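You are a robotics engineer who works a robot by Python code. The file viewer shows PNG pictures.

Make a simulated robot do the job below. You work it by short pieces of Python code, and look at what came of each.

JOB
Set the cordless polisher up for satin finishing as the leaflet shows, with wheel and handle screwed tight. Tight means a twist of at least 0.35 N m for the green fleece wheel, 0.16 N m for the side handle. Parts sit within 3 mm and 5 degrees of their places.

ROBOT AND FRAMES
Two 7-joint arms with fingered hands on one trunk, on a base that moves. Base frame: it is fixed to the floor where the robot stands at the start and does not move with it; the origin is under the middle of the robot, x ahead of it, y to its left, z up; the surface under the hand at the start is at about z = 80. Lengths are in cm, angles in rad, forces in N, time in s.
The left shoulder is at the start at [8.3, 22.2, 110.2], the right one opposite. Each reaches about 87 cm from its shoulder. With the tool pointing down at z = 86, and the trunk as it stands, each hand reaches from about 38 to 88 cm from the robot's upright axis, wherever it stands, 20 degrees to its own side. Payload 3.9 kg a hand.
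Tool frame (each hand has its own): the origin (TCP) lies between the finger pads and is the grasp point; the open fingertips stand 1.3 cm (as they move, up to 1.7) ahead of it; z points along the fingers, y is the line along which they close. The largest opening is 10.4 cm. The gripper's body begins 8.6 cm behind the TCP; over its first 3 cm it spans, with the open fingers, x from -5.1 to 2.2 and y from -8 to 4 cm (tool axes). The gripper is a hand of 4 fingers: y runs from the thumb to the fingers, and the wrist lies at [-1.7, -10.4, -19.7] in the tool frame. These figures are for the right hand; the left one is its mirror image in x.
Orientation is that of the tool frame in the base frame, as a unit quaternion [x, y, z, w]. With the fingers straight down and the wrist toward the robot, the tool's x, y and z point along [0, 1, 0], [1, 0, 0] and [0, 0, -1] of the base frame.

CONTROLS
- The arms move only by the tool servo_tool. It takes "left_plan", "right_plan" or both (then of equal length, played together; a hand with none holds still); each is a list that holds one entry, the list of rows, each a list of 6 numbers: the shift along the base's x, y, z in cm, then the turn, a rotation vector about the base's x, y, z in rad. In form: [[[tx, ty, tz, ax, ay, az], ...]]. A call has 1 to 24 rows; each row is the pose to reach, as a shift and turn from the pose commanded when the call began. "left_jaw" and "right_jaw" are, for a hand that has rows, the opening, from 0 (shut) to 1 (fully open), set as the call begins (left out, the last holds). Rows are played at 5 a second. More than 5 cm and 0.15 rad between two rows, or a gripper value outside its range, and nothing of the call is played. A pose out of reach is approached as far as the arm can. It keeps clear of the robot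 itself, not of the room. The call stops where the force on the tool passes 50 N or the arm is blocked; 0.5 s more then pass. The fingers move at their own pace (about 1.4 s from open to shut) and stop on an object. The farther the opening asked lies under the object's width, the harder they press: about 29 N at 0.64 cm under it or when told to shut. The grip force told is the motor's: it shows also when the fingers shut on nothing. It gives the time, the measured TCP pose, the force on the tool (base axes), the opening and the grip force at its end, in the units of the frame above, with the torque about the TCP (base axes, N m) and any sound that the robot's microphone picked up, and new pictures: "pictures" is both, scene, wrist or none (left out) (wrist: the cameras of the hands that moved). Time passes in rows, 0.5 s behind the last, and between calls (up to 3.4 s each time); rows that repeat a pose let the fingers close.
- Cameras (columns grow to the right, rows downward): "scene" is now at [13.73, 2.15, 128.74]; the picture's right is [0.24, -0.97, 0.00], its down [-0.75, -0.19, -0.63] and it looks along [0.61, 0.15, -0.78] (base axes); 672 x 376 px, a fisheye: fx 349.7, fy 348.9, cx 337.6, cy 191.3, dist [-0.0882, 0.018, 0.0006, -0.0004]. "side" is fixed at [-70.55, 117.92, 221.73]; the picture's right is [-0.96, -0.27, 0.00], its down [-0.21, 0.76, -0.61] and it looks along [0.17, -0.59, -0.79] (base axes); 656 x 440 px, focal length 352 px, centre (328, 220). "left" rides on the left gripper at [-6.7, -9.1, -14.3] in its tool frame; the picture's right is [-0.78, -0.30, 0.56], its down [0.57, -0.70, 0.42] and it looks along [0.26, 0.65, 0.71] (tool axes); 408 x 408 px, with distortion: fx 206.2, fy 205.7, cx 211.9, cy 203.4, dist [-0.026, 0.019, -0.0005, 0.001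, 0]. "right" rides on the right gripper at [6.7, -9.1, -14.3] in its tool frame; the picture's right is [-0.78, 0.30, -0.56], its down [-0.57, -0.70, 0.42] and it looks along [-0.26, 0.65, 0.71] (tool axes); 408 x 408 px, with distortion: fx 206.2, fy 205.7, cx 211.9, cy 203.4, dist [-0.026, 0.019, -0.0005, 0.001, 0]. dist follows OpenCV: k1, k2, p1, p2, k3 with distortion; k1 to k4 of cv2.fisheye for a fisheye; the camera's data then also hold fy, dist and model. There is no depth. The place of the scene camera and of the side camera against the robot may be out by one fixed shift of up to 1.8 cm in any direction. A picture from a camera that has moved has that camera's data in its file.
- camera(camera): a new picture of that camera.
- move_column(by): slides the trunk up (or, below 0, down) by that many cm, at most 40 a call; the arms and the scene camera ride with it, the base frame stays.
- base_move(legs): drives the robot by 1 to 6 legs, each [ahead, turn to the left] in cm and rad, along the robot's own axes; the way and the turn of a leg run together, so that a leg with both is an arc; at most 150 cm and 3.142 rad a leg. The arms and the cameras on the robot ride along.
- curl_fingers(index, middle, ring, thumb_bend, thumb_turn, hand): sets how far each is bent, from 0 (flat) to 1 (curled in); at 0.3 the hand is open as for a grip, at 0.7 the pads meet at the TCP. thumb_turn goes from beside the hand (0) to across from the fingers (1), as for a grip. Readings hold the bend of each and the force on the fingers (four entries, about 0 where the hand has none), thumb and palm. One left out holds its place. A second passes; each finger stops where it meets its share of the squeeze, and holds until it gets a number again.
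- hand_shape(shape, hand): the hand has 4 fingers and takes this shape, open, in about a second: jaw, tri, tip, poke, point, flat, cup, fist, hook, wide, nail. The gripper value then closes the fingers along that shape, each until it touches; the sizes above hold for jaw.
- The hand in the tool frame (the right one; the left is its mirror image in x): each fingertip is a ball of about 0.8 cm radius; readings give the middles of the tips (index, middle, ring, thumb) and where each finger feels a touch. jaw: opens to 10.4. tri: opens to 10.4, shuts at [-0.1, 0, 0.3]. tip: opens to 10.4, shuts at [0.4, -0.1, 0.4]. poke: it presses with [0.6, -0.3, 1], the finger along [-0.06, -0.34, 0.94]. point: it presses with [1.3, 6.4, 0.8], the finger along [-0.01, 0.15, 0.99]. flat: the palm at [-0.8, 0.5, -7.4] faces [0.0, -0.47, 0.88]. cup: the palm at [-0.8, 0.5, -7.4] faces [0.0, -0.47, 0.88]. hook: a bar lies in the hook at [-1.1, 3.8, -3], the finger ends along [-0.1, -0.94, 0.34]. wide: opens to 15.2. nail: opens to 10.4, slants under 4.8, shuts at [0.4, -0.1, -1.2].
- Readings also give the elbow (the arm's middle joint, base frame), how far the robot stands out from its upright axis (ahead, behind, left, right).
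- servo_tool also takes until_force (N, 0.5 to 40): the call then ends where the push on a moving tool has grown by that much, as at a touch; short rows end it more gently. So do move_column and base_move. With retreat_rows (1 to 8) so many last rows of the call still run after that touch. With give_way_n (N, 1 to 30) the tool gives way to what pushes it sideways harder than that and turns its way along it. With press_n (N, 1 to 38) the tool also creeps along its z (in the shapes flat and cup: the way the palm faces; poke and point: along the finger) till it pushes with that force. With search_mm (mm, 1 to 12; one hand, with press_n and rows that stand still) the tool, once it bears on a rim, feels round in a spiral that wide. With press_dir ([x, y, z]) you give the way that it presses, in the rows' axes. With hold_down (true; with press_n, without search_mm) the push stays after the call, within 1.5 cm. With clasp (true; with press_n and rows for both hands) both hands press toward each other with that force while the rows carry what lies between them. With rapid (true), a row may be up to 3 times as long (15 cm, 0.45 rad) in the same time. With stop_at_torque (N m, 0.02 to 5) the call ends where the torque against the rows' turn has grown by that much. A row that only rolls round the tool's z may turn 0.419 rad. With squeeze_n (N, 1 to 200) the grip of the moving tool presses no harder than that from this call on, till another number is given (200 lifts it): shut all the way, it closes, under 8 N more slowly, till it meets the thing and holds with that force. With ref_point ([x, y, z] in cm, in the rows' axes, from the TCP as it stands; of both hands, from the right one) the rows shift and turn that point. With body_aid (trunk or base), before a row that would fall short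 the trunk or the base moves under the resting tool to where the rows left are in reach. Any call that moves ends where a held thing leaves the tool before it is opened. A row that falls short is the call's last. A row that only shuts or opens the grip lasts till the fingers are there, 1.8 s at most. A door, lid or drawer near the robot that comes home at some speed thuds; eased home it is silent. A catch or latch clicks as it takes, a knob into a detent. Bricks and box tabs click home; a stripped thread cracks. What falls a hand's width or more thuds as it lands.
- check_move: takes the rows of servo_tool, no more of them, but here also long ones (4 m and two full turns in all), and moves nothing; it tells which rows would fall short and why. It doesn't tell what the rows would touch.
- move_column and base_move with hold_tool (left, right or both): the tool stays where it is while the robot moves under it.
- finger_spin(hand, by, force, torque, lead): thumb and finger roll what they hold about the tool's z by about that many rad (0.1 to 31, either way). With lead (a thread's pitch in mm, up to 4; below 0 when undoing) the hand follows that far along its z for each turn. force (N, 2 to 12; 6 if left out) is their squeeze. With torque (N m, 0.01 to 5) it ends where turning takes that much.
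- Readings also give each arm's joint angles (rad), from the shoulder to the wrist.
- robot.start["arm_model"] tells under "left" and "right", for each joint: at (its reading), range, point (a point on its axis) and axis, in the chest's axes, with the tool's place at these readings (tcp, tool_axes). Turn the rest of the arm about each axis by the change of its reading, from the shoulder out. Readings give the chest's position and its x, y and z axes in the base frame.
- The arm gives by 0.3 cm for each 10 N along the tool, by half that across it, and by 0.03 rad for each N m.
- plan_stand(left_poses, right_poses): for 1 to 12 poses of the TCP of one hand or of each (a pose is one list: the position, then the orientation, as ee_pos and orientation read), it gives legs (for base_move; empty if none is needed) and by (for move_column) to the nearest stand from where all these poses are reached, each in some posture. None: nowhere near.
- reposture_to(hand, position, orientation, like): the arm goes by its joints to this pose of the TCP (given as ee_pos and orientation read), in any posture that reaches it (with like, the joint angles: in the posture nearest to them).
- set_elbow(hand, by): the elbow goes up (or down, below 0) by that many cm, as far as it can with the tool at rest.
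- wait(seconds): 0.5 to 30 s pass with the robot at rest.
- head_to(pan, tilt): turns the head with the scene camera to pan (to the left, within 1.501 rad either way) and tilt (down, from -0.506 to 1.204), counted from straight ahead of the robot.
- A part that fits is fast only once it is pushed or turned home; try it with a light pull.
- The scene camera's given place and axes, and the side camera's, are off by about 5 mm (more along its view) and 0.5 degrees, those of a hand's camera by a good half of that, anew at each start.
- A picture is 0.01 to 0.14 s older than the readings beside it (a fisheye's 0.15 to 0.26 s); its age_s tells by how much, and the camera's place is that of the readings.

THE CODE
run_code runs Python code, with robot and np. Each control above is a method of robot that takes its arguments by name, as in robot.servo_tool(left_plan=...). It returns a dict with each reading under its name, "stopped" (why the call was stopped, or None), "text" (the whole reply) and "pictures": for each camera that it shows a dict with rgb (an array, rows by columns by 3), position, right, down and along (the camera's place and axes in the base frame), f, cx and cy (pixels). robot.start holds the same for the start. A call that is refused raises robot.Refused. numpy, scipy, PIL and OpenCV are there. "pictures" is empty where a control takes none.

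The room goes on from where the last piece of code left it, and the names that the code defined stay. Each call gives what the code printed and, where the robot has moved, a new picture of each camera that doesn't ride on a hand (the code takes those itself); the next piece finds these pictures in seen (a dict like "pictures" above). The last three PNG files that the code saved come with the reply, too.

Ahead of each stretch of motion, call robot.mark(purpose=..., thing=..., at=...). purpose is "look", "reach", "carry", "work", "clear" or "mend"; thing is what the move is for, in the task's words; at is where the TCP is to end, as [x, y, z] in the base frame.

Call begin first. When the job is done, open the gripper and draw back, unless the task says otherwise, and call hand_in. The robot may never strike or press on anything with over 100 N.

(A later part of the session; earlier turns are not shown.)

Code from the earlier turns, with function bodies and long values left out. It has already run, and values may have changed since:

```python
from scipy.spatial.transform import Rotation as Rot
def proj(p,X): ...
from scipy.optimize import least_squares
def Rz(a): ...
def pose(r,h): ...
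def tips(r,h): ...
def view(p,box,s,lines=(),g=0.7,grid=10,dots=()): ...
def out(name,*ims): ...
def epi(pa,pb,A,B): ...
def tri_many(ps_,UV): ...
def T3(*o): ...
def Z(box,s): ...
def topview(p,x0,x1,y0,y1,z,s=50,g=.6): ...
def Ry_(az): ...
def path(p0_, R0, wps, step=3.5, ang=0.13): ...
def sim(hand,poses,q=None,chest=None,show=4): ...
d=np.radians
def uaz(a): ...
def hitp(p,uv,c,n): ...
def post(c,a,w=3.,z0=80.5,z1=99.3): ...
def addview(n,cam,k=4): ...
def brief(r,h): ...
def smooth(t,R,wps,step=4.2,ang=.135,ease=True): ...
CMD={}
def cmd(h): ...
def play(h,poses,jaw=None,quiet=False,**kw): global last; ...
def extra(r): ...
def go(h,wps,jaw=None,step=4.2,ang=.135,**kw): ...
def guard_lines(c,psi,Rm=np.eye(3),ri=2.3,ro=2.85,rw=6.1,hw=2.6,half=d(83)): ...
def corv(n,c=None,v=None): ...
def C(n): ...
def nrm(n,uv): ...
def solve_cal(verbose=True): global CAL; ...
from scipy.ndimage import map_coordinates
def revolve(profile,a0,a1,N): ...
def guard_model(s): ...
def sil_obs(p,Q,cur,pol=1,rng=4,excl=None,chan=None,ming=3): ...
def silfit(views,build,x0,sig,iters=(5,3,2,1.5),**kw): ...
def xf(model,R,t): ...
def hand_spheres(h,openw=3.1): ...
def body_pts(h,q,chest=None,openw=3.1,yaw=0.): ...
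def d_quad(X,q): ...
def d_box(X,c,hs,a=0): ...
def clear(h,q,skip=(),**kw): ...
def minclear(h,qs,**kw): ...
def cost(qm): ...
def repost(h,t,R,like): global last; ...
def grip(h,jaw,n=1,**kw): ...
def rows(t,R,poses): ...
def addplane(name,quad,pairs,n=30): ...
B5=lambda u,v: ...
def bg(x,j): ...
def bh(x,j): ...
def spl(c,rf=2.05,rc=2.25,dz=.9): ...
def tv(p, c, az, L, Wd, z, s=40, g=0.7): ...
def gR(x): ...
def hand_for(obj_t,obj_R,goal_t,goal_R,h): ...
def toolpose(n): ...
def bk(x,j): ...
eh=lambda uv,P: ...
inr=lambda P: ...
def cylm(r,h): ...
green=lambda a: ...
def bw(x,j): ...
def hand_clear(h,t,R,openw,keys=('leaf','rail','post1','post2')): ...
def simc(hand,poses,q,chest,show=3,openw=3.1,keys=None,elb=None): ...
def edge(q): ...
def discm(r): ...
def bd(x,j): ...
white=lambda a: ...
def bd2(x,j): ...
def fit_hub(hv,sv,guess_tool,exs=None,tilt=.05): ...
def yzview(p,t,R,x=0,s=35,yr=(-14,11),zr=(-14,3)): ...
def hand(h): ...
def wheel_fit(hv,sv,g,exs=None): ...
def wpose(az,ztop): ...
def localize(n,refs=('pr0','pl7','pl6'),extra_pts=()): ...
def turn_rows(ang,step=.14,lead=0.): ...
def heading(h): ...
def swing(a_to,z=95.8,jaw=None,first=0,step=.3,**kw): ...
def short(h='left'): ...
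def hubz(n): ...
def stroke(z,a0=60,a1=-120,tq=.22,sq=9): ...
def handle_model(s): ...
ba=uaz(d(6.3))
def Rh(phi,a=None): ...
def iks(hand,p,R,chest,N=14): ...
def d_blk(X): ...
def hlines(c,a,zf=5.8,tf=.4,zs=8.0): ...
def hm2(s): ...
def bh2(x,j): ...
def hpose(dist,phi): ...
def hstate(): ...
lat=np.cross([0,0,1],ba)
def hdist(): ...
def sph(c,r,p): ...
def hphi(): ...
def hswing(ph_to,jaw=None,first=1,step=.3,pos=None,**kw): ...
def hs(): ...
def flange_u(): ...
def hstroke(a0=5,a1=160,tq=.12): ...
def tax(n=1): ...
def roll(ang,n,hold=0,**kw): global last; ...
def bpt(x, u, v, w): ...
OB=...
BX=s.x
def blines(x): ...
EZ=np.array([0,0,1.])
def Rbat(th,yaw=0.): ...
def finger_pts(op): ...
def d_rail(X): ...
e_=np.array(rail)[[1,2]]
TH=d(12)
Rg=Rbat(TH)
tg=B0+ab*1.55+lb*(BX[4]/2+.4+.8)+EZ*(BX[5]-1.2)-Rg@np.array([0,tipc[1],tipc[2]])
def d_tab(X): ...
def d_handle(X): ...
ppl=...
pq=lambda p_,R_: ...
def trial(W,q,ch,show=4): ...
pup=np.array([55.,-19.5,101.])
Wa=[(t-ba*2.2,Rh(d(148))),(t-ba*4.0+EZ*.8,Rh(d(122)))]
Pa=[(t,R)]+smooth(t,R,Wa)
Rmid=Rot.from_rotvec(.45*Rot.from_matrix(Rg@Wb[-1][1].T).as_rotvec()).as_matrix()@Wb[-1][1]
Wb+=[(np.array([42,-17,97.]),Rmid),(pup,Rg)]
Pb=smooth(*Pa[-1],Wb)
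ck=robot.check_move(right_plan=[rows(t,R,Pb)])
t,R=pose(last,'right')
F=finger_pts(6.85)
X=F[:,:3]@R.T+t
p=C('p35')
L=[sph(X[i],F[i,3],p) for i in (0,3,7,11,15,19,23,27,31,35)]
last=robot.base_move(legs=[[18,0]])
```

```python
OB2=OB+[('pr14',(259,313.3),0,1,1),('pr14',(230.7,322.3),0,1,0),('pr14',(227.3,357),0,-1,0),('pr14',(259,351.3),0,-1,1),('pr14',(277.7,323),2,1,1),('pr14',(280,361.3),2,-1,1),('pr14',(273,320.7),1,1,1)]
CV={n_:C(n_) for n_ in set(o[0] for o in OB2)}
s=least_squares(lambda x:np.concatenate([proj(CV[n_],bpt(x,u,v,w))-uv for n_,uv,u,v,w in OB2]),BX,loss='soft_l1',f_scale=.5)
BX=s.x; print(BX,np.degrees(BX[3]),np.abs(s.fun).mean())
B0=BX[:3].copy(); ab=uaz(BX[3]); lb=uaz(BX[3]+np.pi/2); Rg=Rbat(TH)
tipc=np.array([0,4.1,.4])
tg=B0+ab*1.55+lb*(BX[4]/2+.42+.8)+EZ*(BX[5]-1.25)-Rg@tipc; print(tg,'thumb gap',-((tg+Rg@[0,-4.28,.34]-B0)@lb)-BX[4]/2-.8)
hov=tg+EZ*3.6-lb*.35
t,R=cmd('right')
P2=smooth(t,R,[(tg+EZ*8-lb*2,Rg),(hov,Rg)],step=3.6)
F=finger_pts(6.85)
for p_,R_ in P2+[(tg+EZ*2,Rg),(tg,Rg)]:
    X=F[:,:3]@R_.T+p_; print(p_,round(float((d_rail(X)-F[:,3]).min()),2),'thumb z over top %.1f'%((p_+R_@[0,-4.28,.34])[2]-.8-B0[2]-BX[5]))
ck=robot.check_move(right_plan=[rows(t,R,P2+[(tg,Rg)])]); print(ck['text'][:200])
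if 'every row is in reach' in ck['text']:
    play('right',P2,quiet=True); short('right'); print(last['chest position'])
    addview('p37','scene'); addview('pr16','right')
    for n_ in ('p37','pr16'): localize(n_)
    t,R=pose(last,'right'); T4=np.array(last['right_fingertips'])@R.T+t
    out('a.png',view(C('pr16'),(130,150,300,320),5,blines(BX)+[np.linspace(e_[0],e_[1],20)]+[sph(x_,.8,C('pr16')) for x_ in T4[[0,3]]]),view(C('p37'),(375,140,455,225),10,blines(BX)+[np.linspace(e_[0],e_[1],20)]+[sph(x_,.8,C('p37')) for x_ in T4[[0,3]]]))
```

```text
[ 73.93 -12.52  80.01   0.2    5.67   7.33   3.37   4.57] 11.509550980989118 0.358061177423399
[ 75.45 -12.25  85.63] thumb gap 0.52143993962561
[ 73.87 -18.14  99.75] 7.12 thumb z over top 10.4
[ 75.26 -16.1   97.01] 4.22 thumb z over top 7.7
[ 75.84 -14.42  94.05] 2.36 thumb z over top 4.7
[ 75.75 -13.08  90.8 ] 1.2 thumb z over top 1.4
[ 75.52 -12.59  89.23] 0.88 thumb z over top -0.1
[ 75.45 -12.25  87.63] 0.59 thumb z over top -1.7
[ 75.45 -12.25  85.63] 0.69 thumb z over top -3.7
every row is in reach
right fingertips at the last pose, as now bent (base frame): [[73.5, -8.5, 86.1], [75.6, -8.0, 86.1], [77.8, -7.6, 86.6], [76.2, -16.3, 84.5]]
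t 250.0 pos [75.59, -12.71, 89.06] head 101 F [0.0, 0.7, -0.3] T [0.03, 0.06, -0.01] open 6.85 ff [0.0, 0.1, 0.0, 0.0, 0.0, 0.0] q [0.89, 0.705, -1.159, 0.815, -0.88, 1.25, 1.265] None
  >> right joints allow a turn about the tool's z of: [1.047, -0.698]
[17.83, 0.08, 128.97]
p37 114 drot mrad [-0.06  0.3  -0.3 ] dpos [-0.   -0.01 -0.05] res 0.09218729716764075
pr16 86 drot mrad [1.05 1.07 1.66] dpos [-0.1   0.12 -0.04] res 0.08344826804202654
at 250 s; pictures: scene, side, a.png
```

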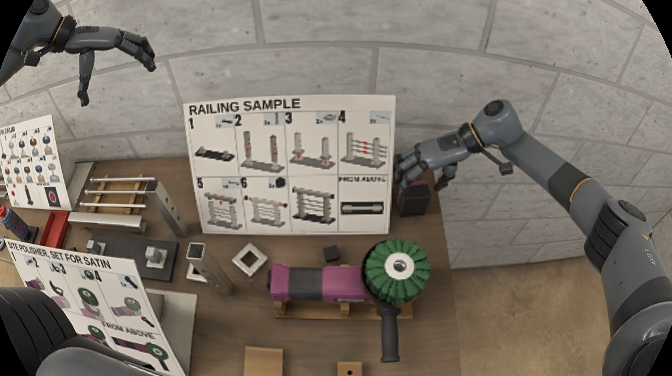

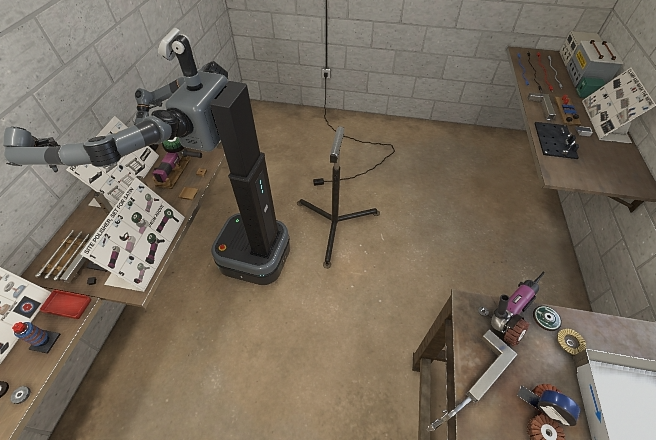

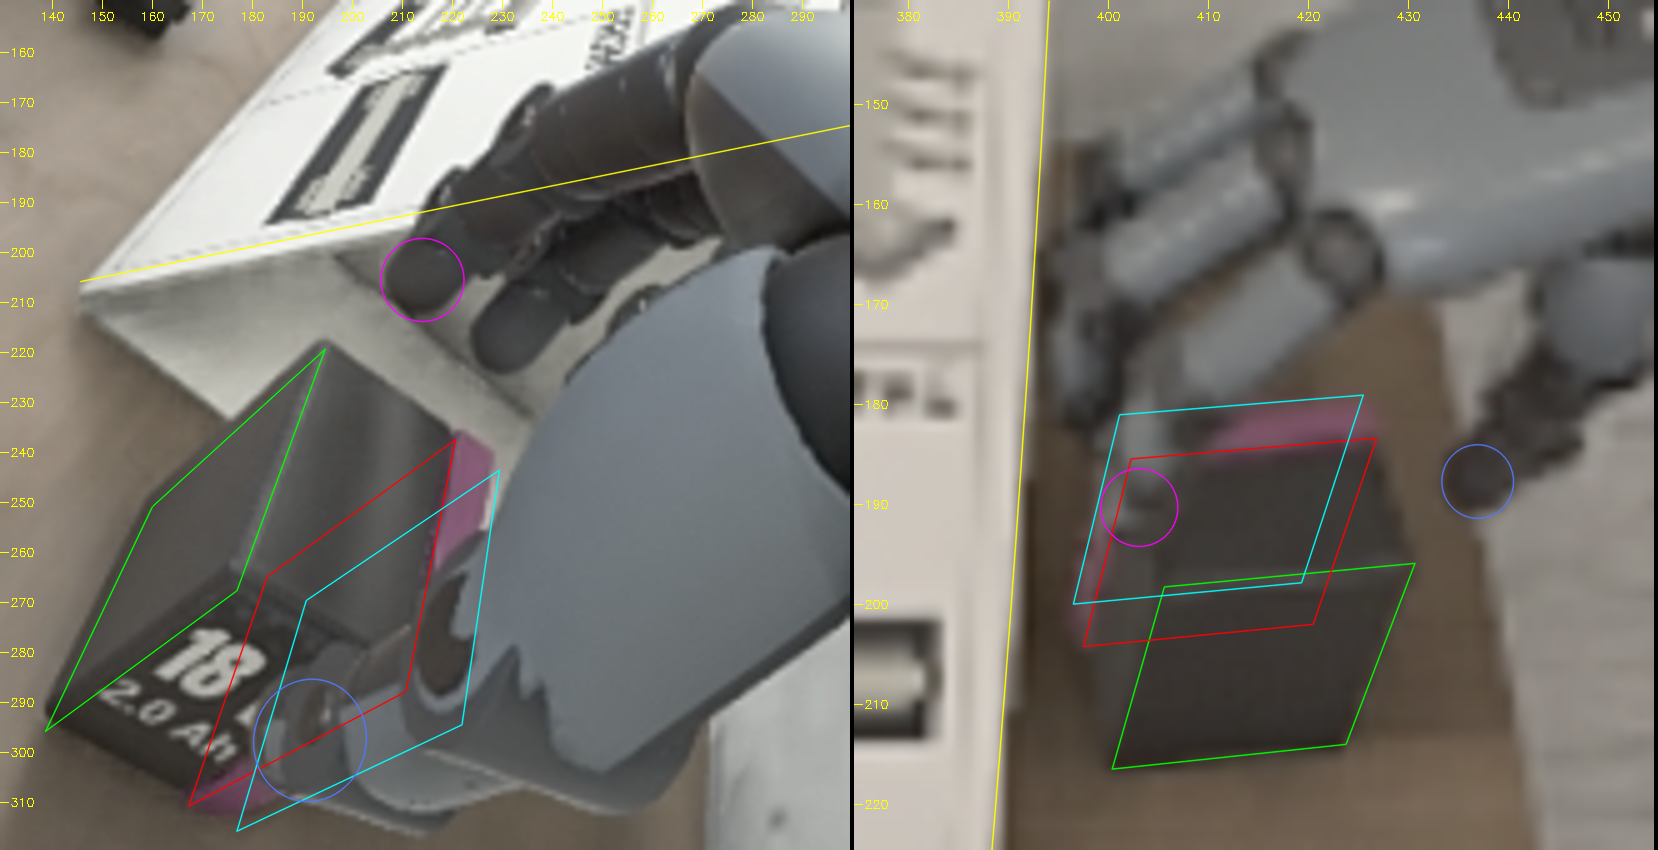

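```python
tg2=tg+lb*.06
play('right',[(tg2+EZ*z-lb*k,Rg) for z,k in ((3.0,.15),(2.3,0),(1.5,0),(.8,0),(.25,0),(0,0))],quiet=True,until_force=3); short('right')
if not last['stopped']:
    grip('right',0.,n=3,quiet=True,squeeze_n=22); short('right'); hand('right')
addview('p38','scene'); addview('pr17','right')
for n_ in ('p38','pr17'): localize(n_)
out('a.png',view(C('pr17'),(130,150,300,320),5,blines(BX)),view(C('p38'),(375,140,455,225),10,blines(BX)))
```

```text
t 251.9 pos [75.32, -12.35, 85.53] head 101 F [0.2, 0.1, 0.0] T [0.0, -0.01, -0.01] open 6.85 ff [0.0, 0.0, 0.0, 0.0, 0.0, 0.1] q [0.869, 0.627, -1.175, 0.702, -0.871, 1.243, 1.19] None
  >> right joints allow a turn about the tool's z of: [1.047, -0.349]
t 253.4 pos [75.32, -12.35, 85.53] head 101 F [-0.9, 0.5, 0.3] T [-0.14, -0.03, -0.04] open 5.11 ff [12.9, 7.2, 2.0, 0.0, 21.5, 0.0] q [0.871, 0.628, -1.176, 0.703, -0.874, 1.239, 1.194] None
  >> right joints allow a turn about the tool's z of: [1.047, -0.349]
 tips [[1.03, 3.4, 0.42], [-1.11, 3.34, 0.4], [-3.2, 3.08, 0.01], [0.04, -3.62, 0.28]] 
 bend [0.5, 0.5, 0.52, 0.51, 1.0] touch [[0.98, 2.78, 0.26], [-1.12, 2.83, 0.33], [-2.74, 3.05, -0.22], [0.02, -2.97, 0.43]] ff [12.9, 7.2, 2.0, 0.0, 21.5, 0.0] grip 21.8
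p38 114 drot mrad [-0.1   0.25 -0.3 ] dpos [-0.01 -0.02 -0.04] res 0.09528221118226556
pr17 85 drot mrad [-0.2   0.64  0.63] dpos [-0.15  0.12 -0.03] res 0.08867893395732553
at 253 s; pictures: scene, side, a.png
```

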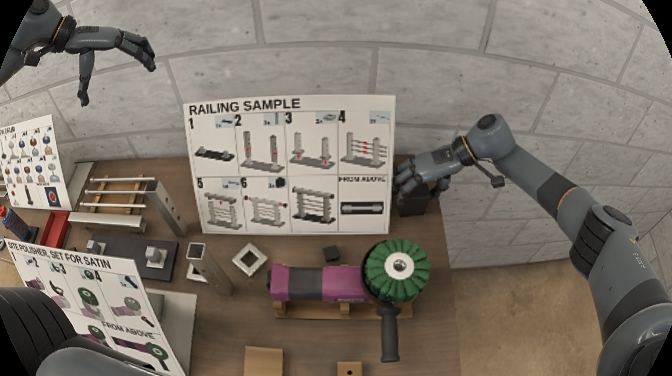

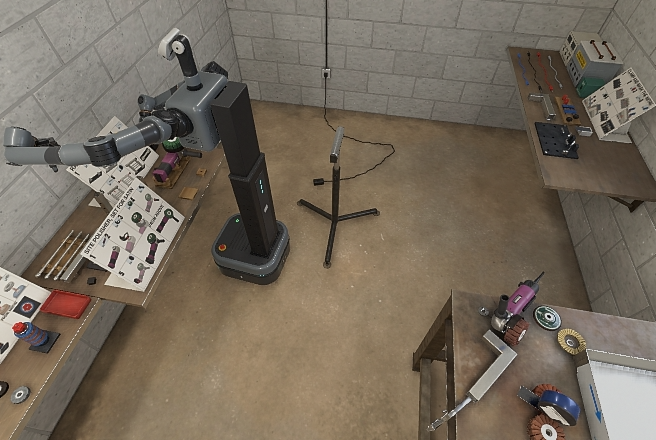

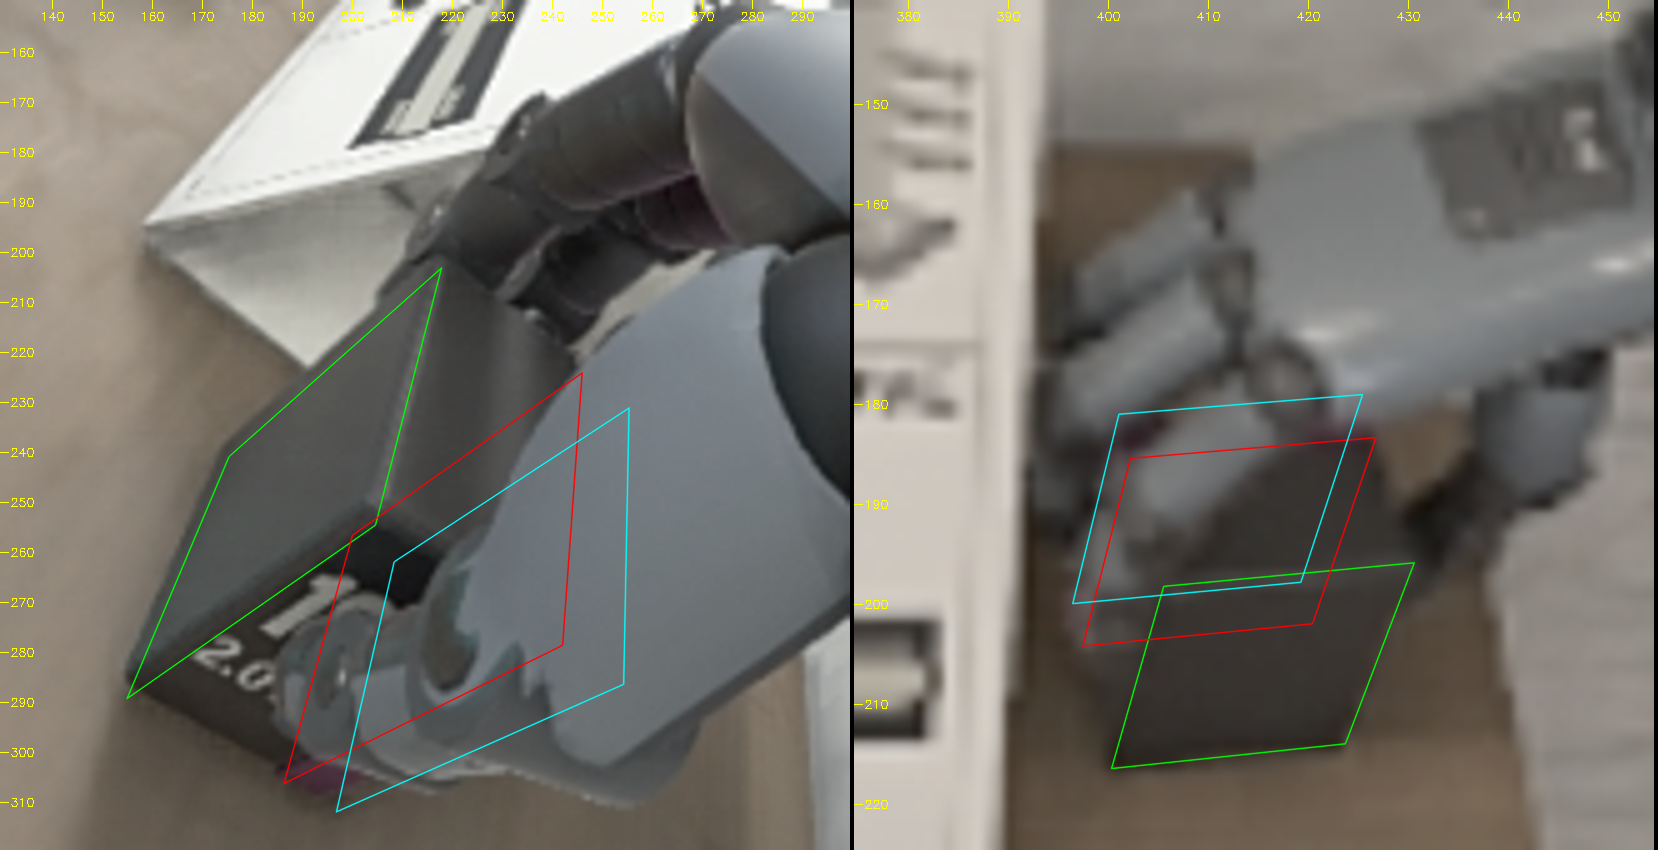

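```python
last=robot.curl_fingers(ring=.42,hand='right'); short('right'); hand('right')
```

```text
t 254.3 pos [75.34, -12.35, 85.51] head 101 F [-0.9, -0.3, -1.0] T [-0.09, -0.06, -0.02] open 5.55 ff [12.2, 8.2, 0.1, 0.0, 20.8, 0.1] q [0.871, 0.628, -1.176, 0.703, -0.874, 1.239, 1.192] None
 tips [[1.03, 3.4, 0.42], [-1.1, 3.48, 0.46], [-3.3, 4.52, -0.09], [-0.04, -3.52, 0.33]] 
 bend [0.49, 0.49, 0.42, 0.53, 1.0] touch [[1.04, 2.97, 0.34], [-1.12, 2.99, 0.28], None, [-0.02, -2.98, 0.35]] ff [12.2, 8.2, 0.1, 0.0, 20.8, 0.1] grip 20.3
at 254 s; pictures: scene, side
```

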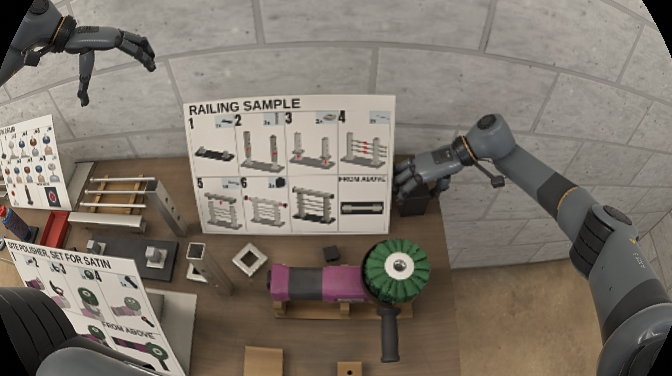

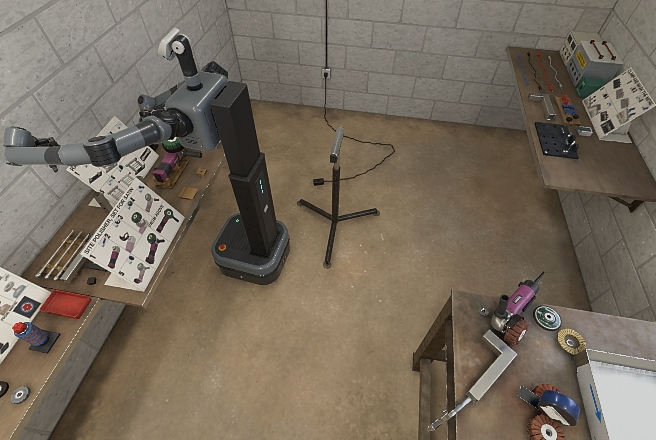

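```python
robot.mark(purpose='carry',thing='battery',at=[float(v) for v in ppl])
t,R=cmd('right'); print(t)
play('right',[(t+EZ*z-lb*k,R) for z,k in ((.3,0),(.9,.05),(1.6,.2),(2.0,.3))],quiet=True); short('right'); hand('right')
addview('p39','scene'); addview('pr18','right')
for n_ in ('p39','pr18'): localize(n_)
BL=[np.array(l)+EZ*2-lb*.3 for l in blines(BX)]
out('a.png',view(C('pr18'),(130,150,300,320),5,BL),view(C('p39'),(375,140,455,225),10,BL))
```

```text
[ 75.44 -12.19  85.63]
t 255.6 pos [75.55, -12.56, 87.75] head 102 F [0.3, 0.3, -3.2] T [0.01, 0.02, 0.02] open 5.55 ff [11.5, 8.0, 0.1, 0.0, 19.6, 0.1] q [0.88, 0.682, -1.164, 0.785, -0.88, 1.243, 1.241] None
  >> right joints allow a turn about the tool's z of: [1.047, -0.524]
 tips [[1.03, 3.4, 0.42], [-1.1, 3.48, 0.46], [-3.21, 4.43, 0.06], [-0.04, -3.52, 0.33]] 
 bend [0.49, 0.49, 0.42, 0.53, 1.0] touch [[1.03, 2.94, 0.31], [-1.15, 2.99, 0.24], None, [0.0, -3.06, 0.4]] ff [11.5, 8.0, 0.1, 0.0, 19.6, 0.1] grip 19.9
p39 114 drot mrad [-0.12  0.26 -0.23] dpos [-0.02 -0.02 -0.03] res 0.0946781745610963
pr18 86 drot mrad [-0.07  0.79  1.31] dpos [-0.13  0.17  0.02] res 0.09975685981611093
at 256 s; pictures: scene, side, a.png
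```

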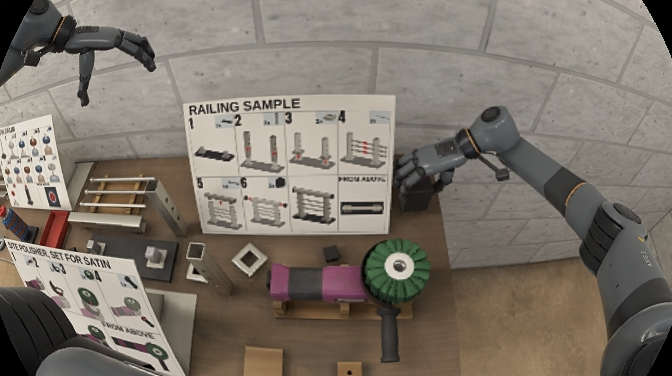

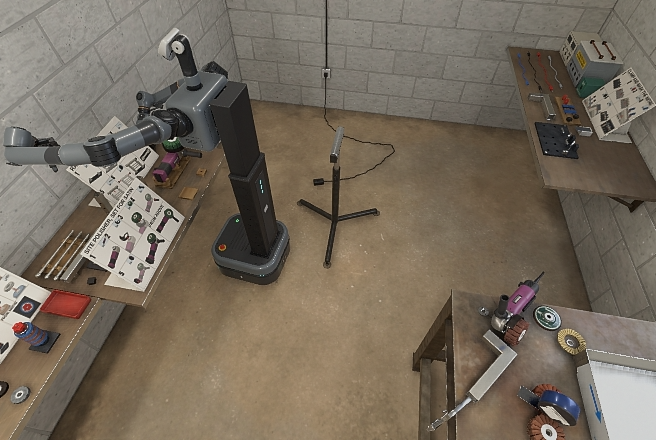

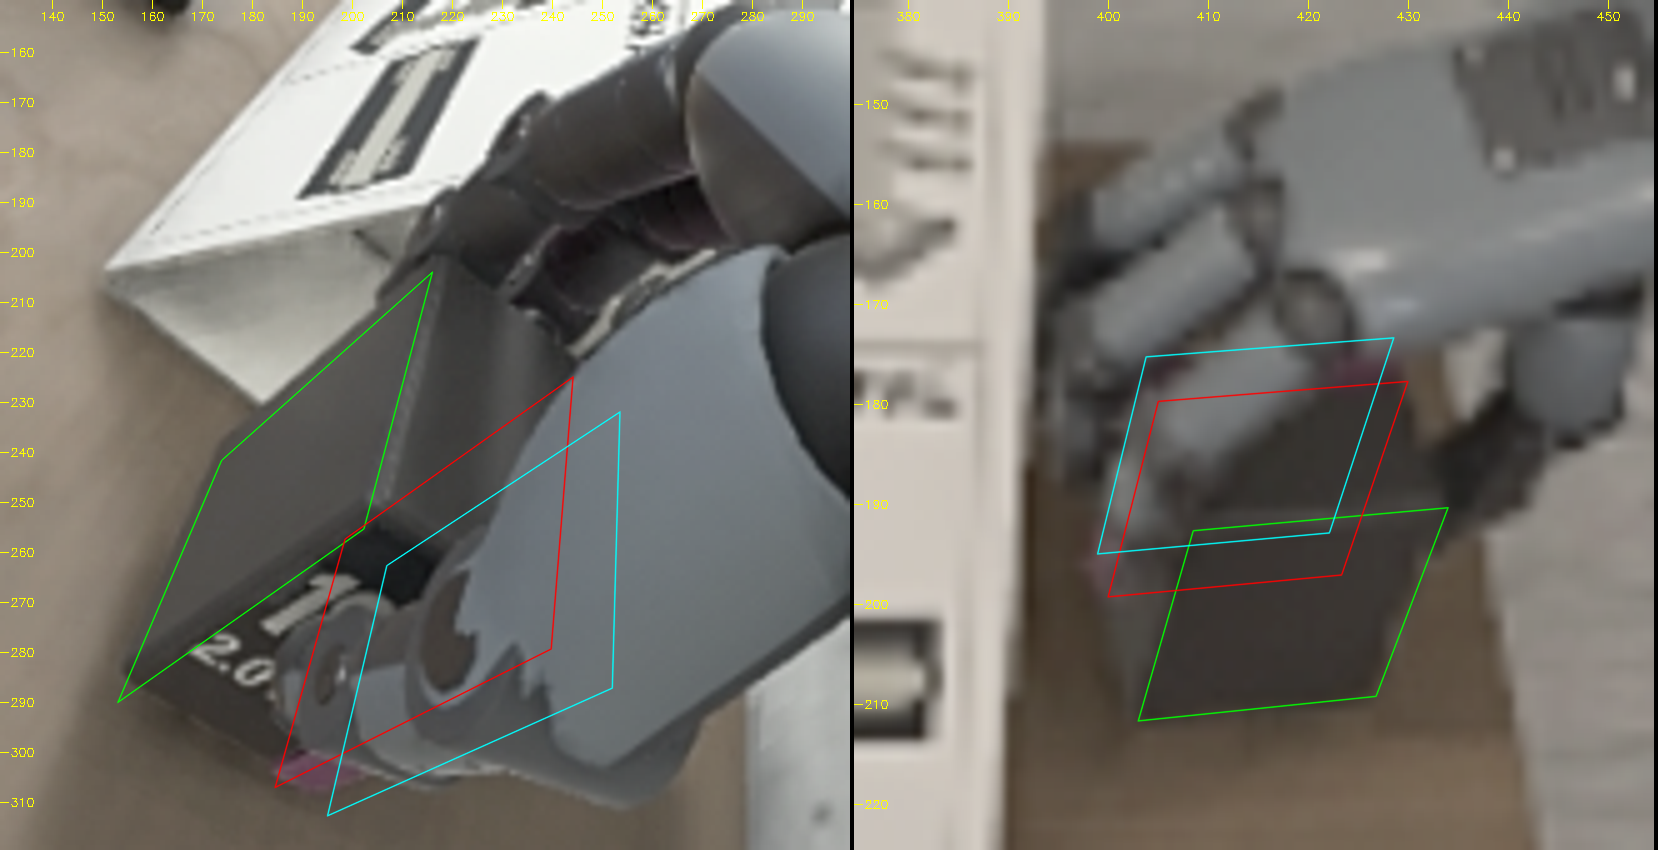

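```python
t,R=cmd('right')
P3=smooth(t,R,[(t+EZ*4-lb*1.0-ab*.5,R),(np.array([71.5,-12.5,105.]),Rz(d(-18))@R)],step=3.6)
F=finger_pts(6.85)
print([round(float((d_rail(F[:,:3]@R_.T+p_)-F[:,3]).min()),2) for p_,R_ in P3])
ck=robot.check_move(right_plan=[rows(t,R,P3)]); print(ck['text'][:100])
if 'every row is in reach' in ck['text']:
    play('right',P3,quiet=True); short('right')
    if not last['stopped']:
        addview('p40','scene'); addview('pl40','left'); addview('pr19','right'); T40=pose(last,'right')
        last=robot.base_move(legs=[[-17.7,0]]); CMD.clear(); short('right'); hand('right'); print(last['robot x, y, heading'],last['chest position'])
        addview('p41','scene'); addview('pl41','left'); addview('pr20','right'); T41=pose(last,'right')
        for n_ in ('p40','pl40','pr19','p41','pl41','pr20'): localize(n_)
        out('a.png',view(C('pr20'),(0,0,408,408),2),view(C('pl41'),(240,0,408,210),4))
        out('b.png',view(C('p41'),(380,80,480,190),8),view(C('pl40'),(260,0,340,90),9))
```

```text
[1.26, 1.64, 1.66, 2.5, 3.65, 5.29, 6.14]
every row is in reach
right fingertips at the last pose, as now bent (base frame): [[70.8, -9.0, 105
t 257.5 pos [71.28, -12.68, 105.16] head 84 F [0.8, 0.3, -4.0] T [0.01, 0.05, 0.01] open 5.54 ff [11.5, 8.0, 0.0, 0.0, 19.4, 0.0] q [0.864, 1.203, -1.018, 1.583, -0.911, 0.96, 1.878] None
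  >> right joints allow a turn about the tool's z of: [0.698, -5.236]
t 259.6 pos [53.39, -12.54, 105.19] head 84 F [-0.8, -0.4, -2.9] T [0.03, 0.0, -0.01] open 5.54 ff [11.4, 7.9, 0.0, 0.0, 19.5, 0.0] q [0.862, 1.201, -1.018, 1.58, -0.909, 0.962, 1.874] None
 tips [[1.03, 3.4, 0.42], [-1.1, 3.48, 0.46], [-3.21, 4.43, 0.06], [-0.04, -3.52, 0.33]] 
 bend [0.5, 0.49, 0.42, 0.53, 1.0] touch [[1.01, 2.93, 0.28], [-1.17, 3.04, 0.38], None, [0.03, -3.01, 0.36]] ff [11.4, 7.9, 0.0, 0.0, 19.5, 0.0] grip 19.6
[-0.2, -0.06, 0.009] [-0.04, -0.12, 129.0]
p40 113 drot mrad [-0.22  0.22 -0.49] dpos [-0.06 -0.01 -0.01] res 0.10104498034553444
pl40 114 drot mrad [ 0.6   1.4  -0.59] dpos [-0.03 -0.06  0.04] res 0.08206728771722283
pr19 93 drot mrad [-0.69  0.31  1.39] dpos [-0.01  0.07 -0.11] res 0.053845133425170395
p41 113 drot mrad [ 0.07  0.32 -0.01] dpos [-0.09 -0.04  0.05] res 0.09891365011911546
pl41 91 drot mrad [-0.18 -0.06 -0.14] dpos [ 0.05 -0.01 -0.02] res 0.06536232863558666
few matches 0
at 260 s; pictures: scene, side, a.png, b.png
```

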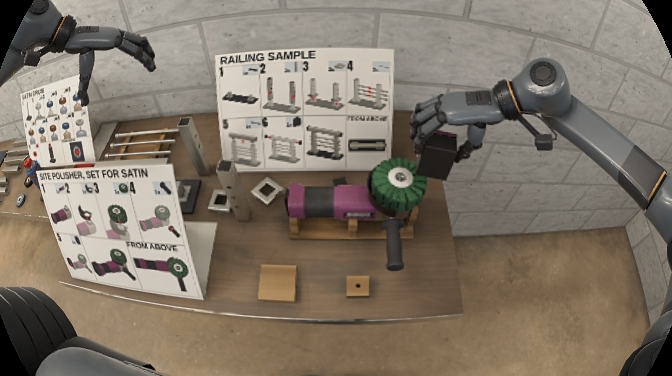

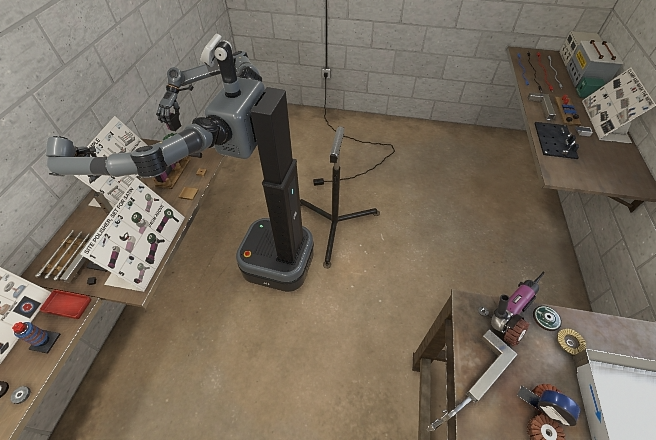

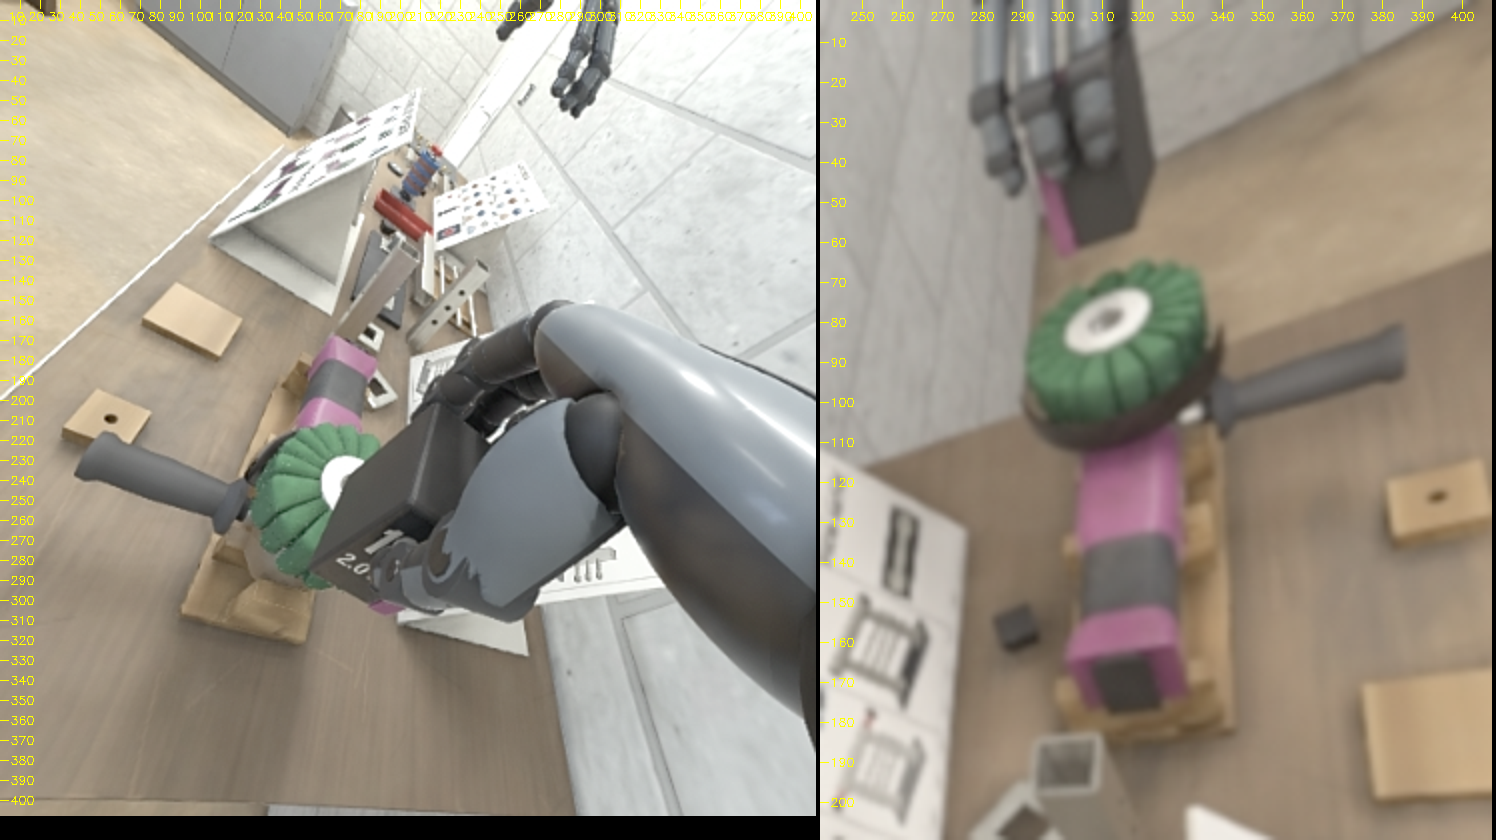

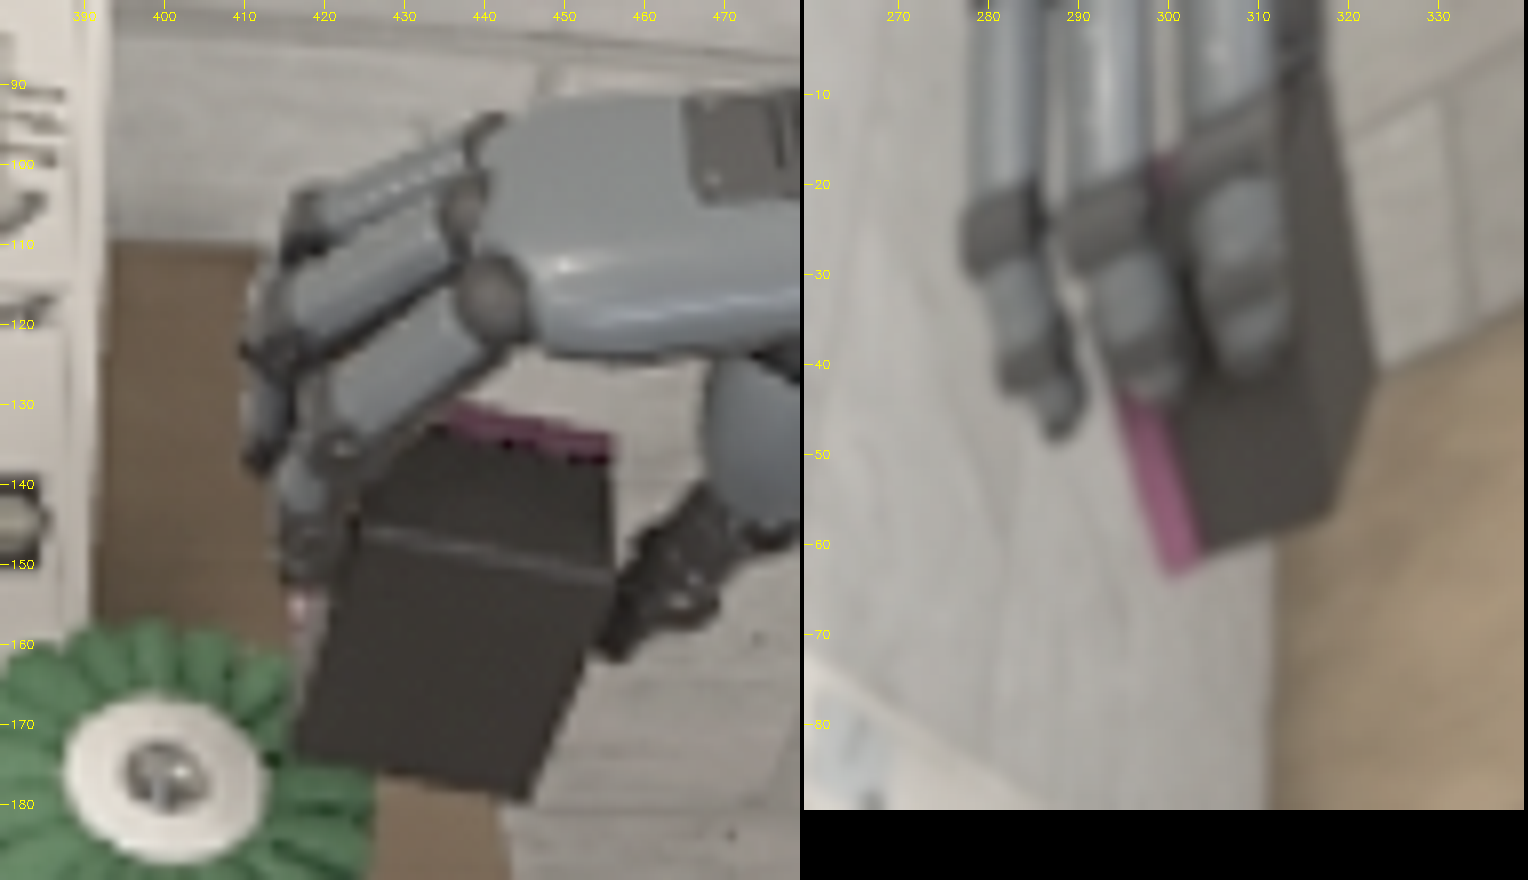

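```python
from scipy.ndimage import gaussian_filter
def edge_pts(p,A,B,r,cen,u0,u1,n):
    P=A+np.linspace(u0,u1,n)[:,None]*(B-A)
    if r>0:
        nn=np.cross(B-A,P-np.array(p['position'])); nn/=np.linalg.norm(nn,axis=1,keepdims=True)
        nn*=np.sign(((P-cen)*nn).sum(1))[:,None]; P=P+r*nn
    return P
def edge_obs(p,P,rng,ming=2.5):
    uv=proj(p,P); tg_=uv[-1]-uv[0]; tg_/=np.linalg.norm(tg_); nr=np.array([-tg_[1],tg_[0]])
    img=p['rgb'].astype(float); ts=np.arange(-rng,rng+.01,.1); o=[]
    for i,u in enumerate(uv):
        pr=np.array([np.mean([map_coordinates(img[...,c],(u+k*tg_+ts[:,None]*nr).T[::-1],order=3,prefilter=False,mode='nearest') for k in (-.7,0,.7)],0) for c in range(3)])
        gr=np.linalg.norm(np.gradient(pr,.1,axis=1),axis=0); j=gr.argmax()
        if gr[j]>ming and 1<j<len(ts)-2: o.append((i,u+ts[j]*nr))
    return np.array([k[0] for k in o],int),np.array([k[1] for k in o]).reshape(-1,2),nr
def efit(specs,geom,x0,sig,iters=(3,2,1.5),xp=None,verbose=True):
    # specs: (view name, key, u0,u1,n); geom(x,view,key)->(A,B,r,centre)
    x0=np.array(x0,float); sig=np.array(sig,float); x=x0.copy() if xp is None else np.array(xp,float); V={s_[0]:C(s_[0]) for s_ in specs}
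    for rng in iters:
        O=[edge_obs(V[v],edge_pts(V[v],*geom(x,v,k),u0,u1,n),rng) for v,k,u0,u1,n in specs]
        def f(z,split=False):
            xx=x0+z*sig; e=[]
            for (v,k,u0,u1,n),(i,uv,nr) in zip(specs,O):
                e.append((proj(V[v],edge_pts(V[v],*geom(xx,v,k),u0,u1,n))[i]-uv)@nr if len(i) else np.zeros(0))
            return e if split else np.concatenate([z*.4]+e)
        s=least_squares(f,(x-x0)/sig,loss='soft_l1',f_scale=.3,max_nfev=15); x=x0+s.x*sig
    if verbose: print([(v,k,len(e),round(float(np.median(e)),1) if len(e) else None) for (v,k,*_),e in zip(specs,f(s.x,True))])
    return x
def elines(specs,geom,x,v): 
    p=C(v); return [edge_pts(p,*geom(x,v,k),u0,u1,n) for vv,k,u0,u1,n in specs if vv==v]
# battery: origin at bottom centre of the purple face, axes a (out of the purple face), l, up; pose given in the tool frame
Rb0=np.array([ab,lb,EZ]).T; tg0=np.array([75.40,-12.33,85.55]); Rb_t=Rg.T@Rb0; ob_t=Rg.T@(B0+ab*BX[7]-tg0)
TPOSE={}
def camtool(n_):
    # tool pose that belongs to a picture
    return TPOSE[n_]
for n_ in ('p40','pl40','pr19'): TPOSE[n_]=T40
for n_ in ('p41','pl41','pr20'): TPOSE[n_]=T41
def bframe(x,tp): 
    t,R=tp; return t+R@(ob_t+x[:3]),R@Rot.from_rotvec(x[3:6]).as_matrix()@Rb_t
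def bgeom(x,v,k):
    o,Rb=bframe(x,TPOSE[v]); W,H,D,Dp,r,Wp=x[6:12]
    rp=.05
    def pt(a,l,z): return o+Rb@np.array([a,l,z])
    c=pt(-D/2,0,H/2); w=W/2-r; lo,hi=r,H-r; bk=-D+r; wp=Wp/2-rp
    E={'kL':(pt(bk,w,lo),pt(bk,w,hi),r),'kR':(pt(bk,-w,lo),pt(bk,-w,hi),r),'kB':(pt(bk,w,lo),pt(bk,-w,lo),r),'kT':(pt(bk,w,hi),pt(bk,-w,hi),r),
       'LB':(pt(bk,w,lo),pt(-Dp,w,lo),r),'RB':(pt(bk,-w,lo),pt(-Dp,-w,lo),r),'LT':(pt(bk,w,hi),pt(-Dp,w,hi),r),'RT':(pt(bk,-w,hi),pt(-Dp,-w,hi),r),
       'pT':(pt(-rp,wp,H-rp),pt(-rp,-wp,H-rp),rp),'pL':(pt(-rp,wp,rp),pt(-rp,wp,H-rp),rp),'pR':(pt(-rp,-wp,rp),pt(-rp,-wp,H-rp),rp),'pB':(pt(-rp,wp,rp),pt(-rp,-wp,rp),rp),
       'mT':(pt(-Dp,w,H),pt(-Dp,-w,H),0),'mL':(pt(-Dp,Wp/2,lo),pt(-Dp,Wp/2,hi),0),'mR':(pt(-Dp,-Wp/2,lo),pt(-Dp,-Wp/2,hi),0)}
    return (*E[k],c)
SPB=[]
for v in ('p40','p41'): SPB+=[(v,'kB',.3,.9,7),(v,'kR',.1,.5,6),(v,'RT',.3,.9,5),(v,'pT',.4,.9,6),(v,'mT',.4,.9,6),(v,'LB',.1,.7,4)]
for v in ('pl40','pl41'): SPB+=[(v,'LB',.1,.9,6),(v,'kB',.15,.85,6),(v,'kR',.1,.8,8),(v,'pL',.05,.4,6),(v,'mL',.05,.35,6)]
for v in ('pr19','pr20'): SPB+=[(v,'kL',.1,.7,8),(v,'kB',.1,.9,8),(v,'RB',.1,.8,7)]
xb0=[0,0,0,0,0,0,5.6,7.3,4.55,1.15,.2,5.65]; sgb=[.3,.3,.3,.05,.05,.05,.15,.15,.15,.15,.08,.15]
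xb=efit(SPB,bgeom,xb0,sgb,iters=(4,2.5,1.5)); print(xb,np.degrees(xb[3:6]))
o,Rb=bframe(xb,T41); print(o,'up',Rb[:,2],'az',np.degrees(np.arctan2(Rb[1,0],Rb[0,0])))
out('a.png',view(C('p41'),(405,120,465,190),10,elines(SPB,bgeom,xb,'p41')),view(C('pl41'),(280,0,335,75),10,elines(SPB,bgeom,xb,'pl41')))
out('b.png',view(C('pr20'),(145,190,255,315),6,elines(SPB,bgeom,xb,'pr20')),view(C('p40'),(405,120,465,190),10,elines(SPB,bgeom,xb,'p40')))
```

```text
[('p40', 'kB', 7, -0.1), ('p40', 'kR', 6, 0.0), ('p40', 'RT', 5, 0.1), ('p40', 'pT', 5, -0.2), ('p40', 'mT', 5, -0.2), ('p40', 'LB', 3, -0.0), ('p41', 'kB', 7, -0.2), ('p41', 'kR', 6, -0.1), ('p41', 'RT', 5, -0.1), ('p41', 'pT', 6, 0.3), ('p41', 'mT', 6, 0.3), ('p41', 'LB', 3, -0.4), ('pl40', 'LB', 6, -0.0), ('pl40', 'kB', 6, 0.0), ('pl40', 'kR', 8, -0.0), ('pl40', 'pL', 6, -0.0), ('pl40', 'mL', 6, -0.0), ('pl41', 'LB', 6, 0.2), ('pl41', 'kB', 6, -0.2), ('pl41', 'kR', 8, -0.3), ('pl41', 'pL', 5, 0.0), ('pl41', 'mL', 6, 0.1), ('pr19', 'kL', 8, 0.1), ('pr19', 'kB', 8, 0.2), ('pr19', 'RB', 7, 0.7), ('pr20', 'kL', 8, -0.0), ('pr20', 'kB', 7, 0.2), ('pr20', 'RB', 6, -0.4)]
[ 0.38  0.05 -0.01 -0.01  0.01  0.    5.48  7.39  4.48  0.03  0.03  5.6 ] [-0.85  0.7   0.13]
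[ 56.12 -12.66  99.68] up [ 0.01 -0.02  1.  ] az -5.9883849097667605
at 260 s; pictures: a.png, b.png
```

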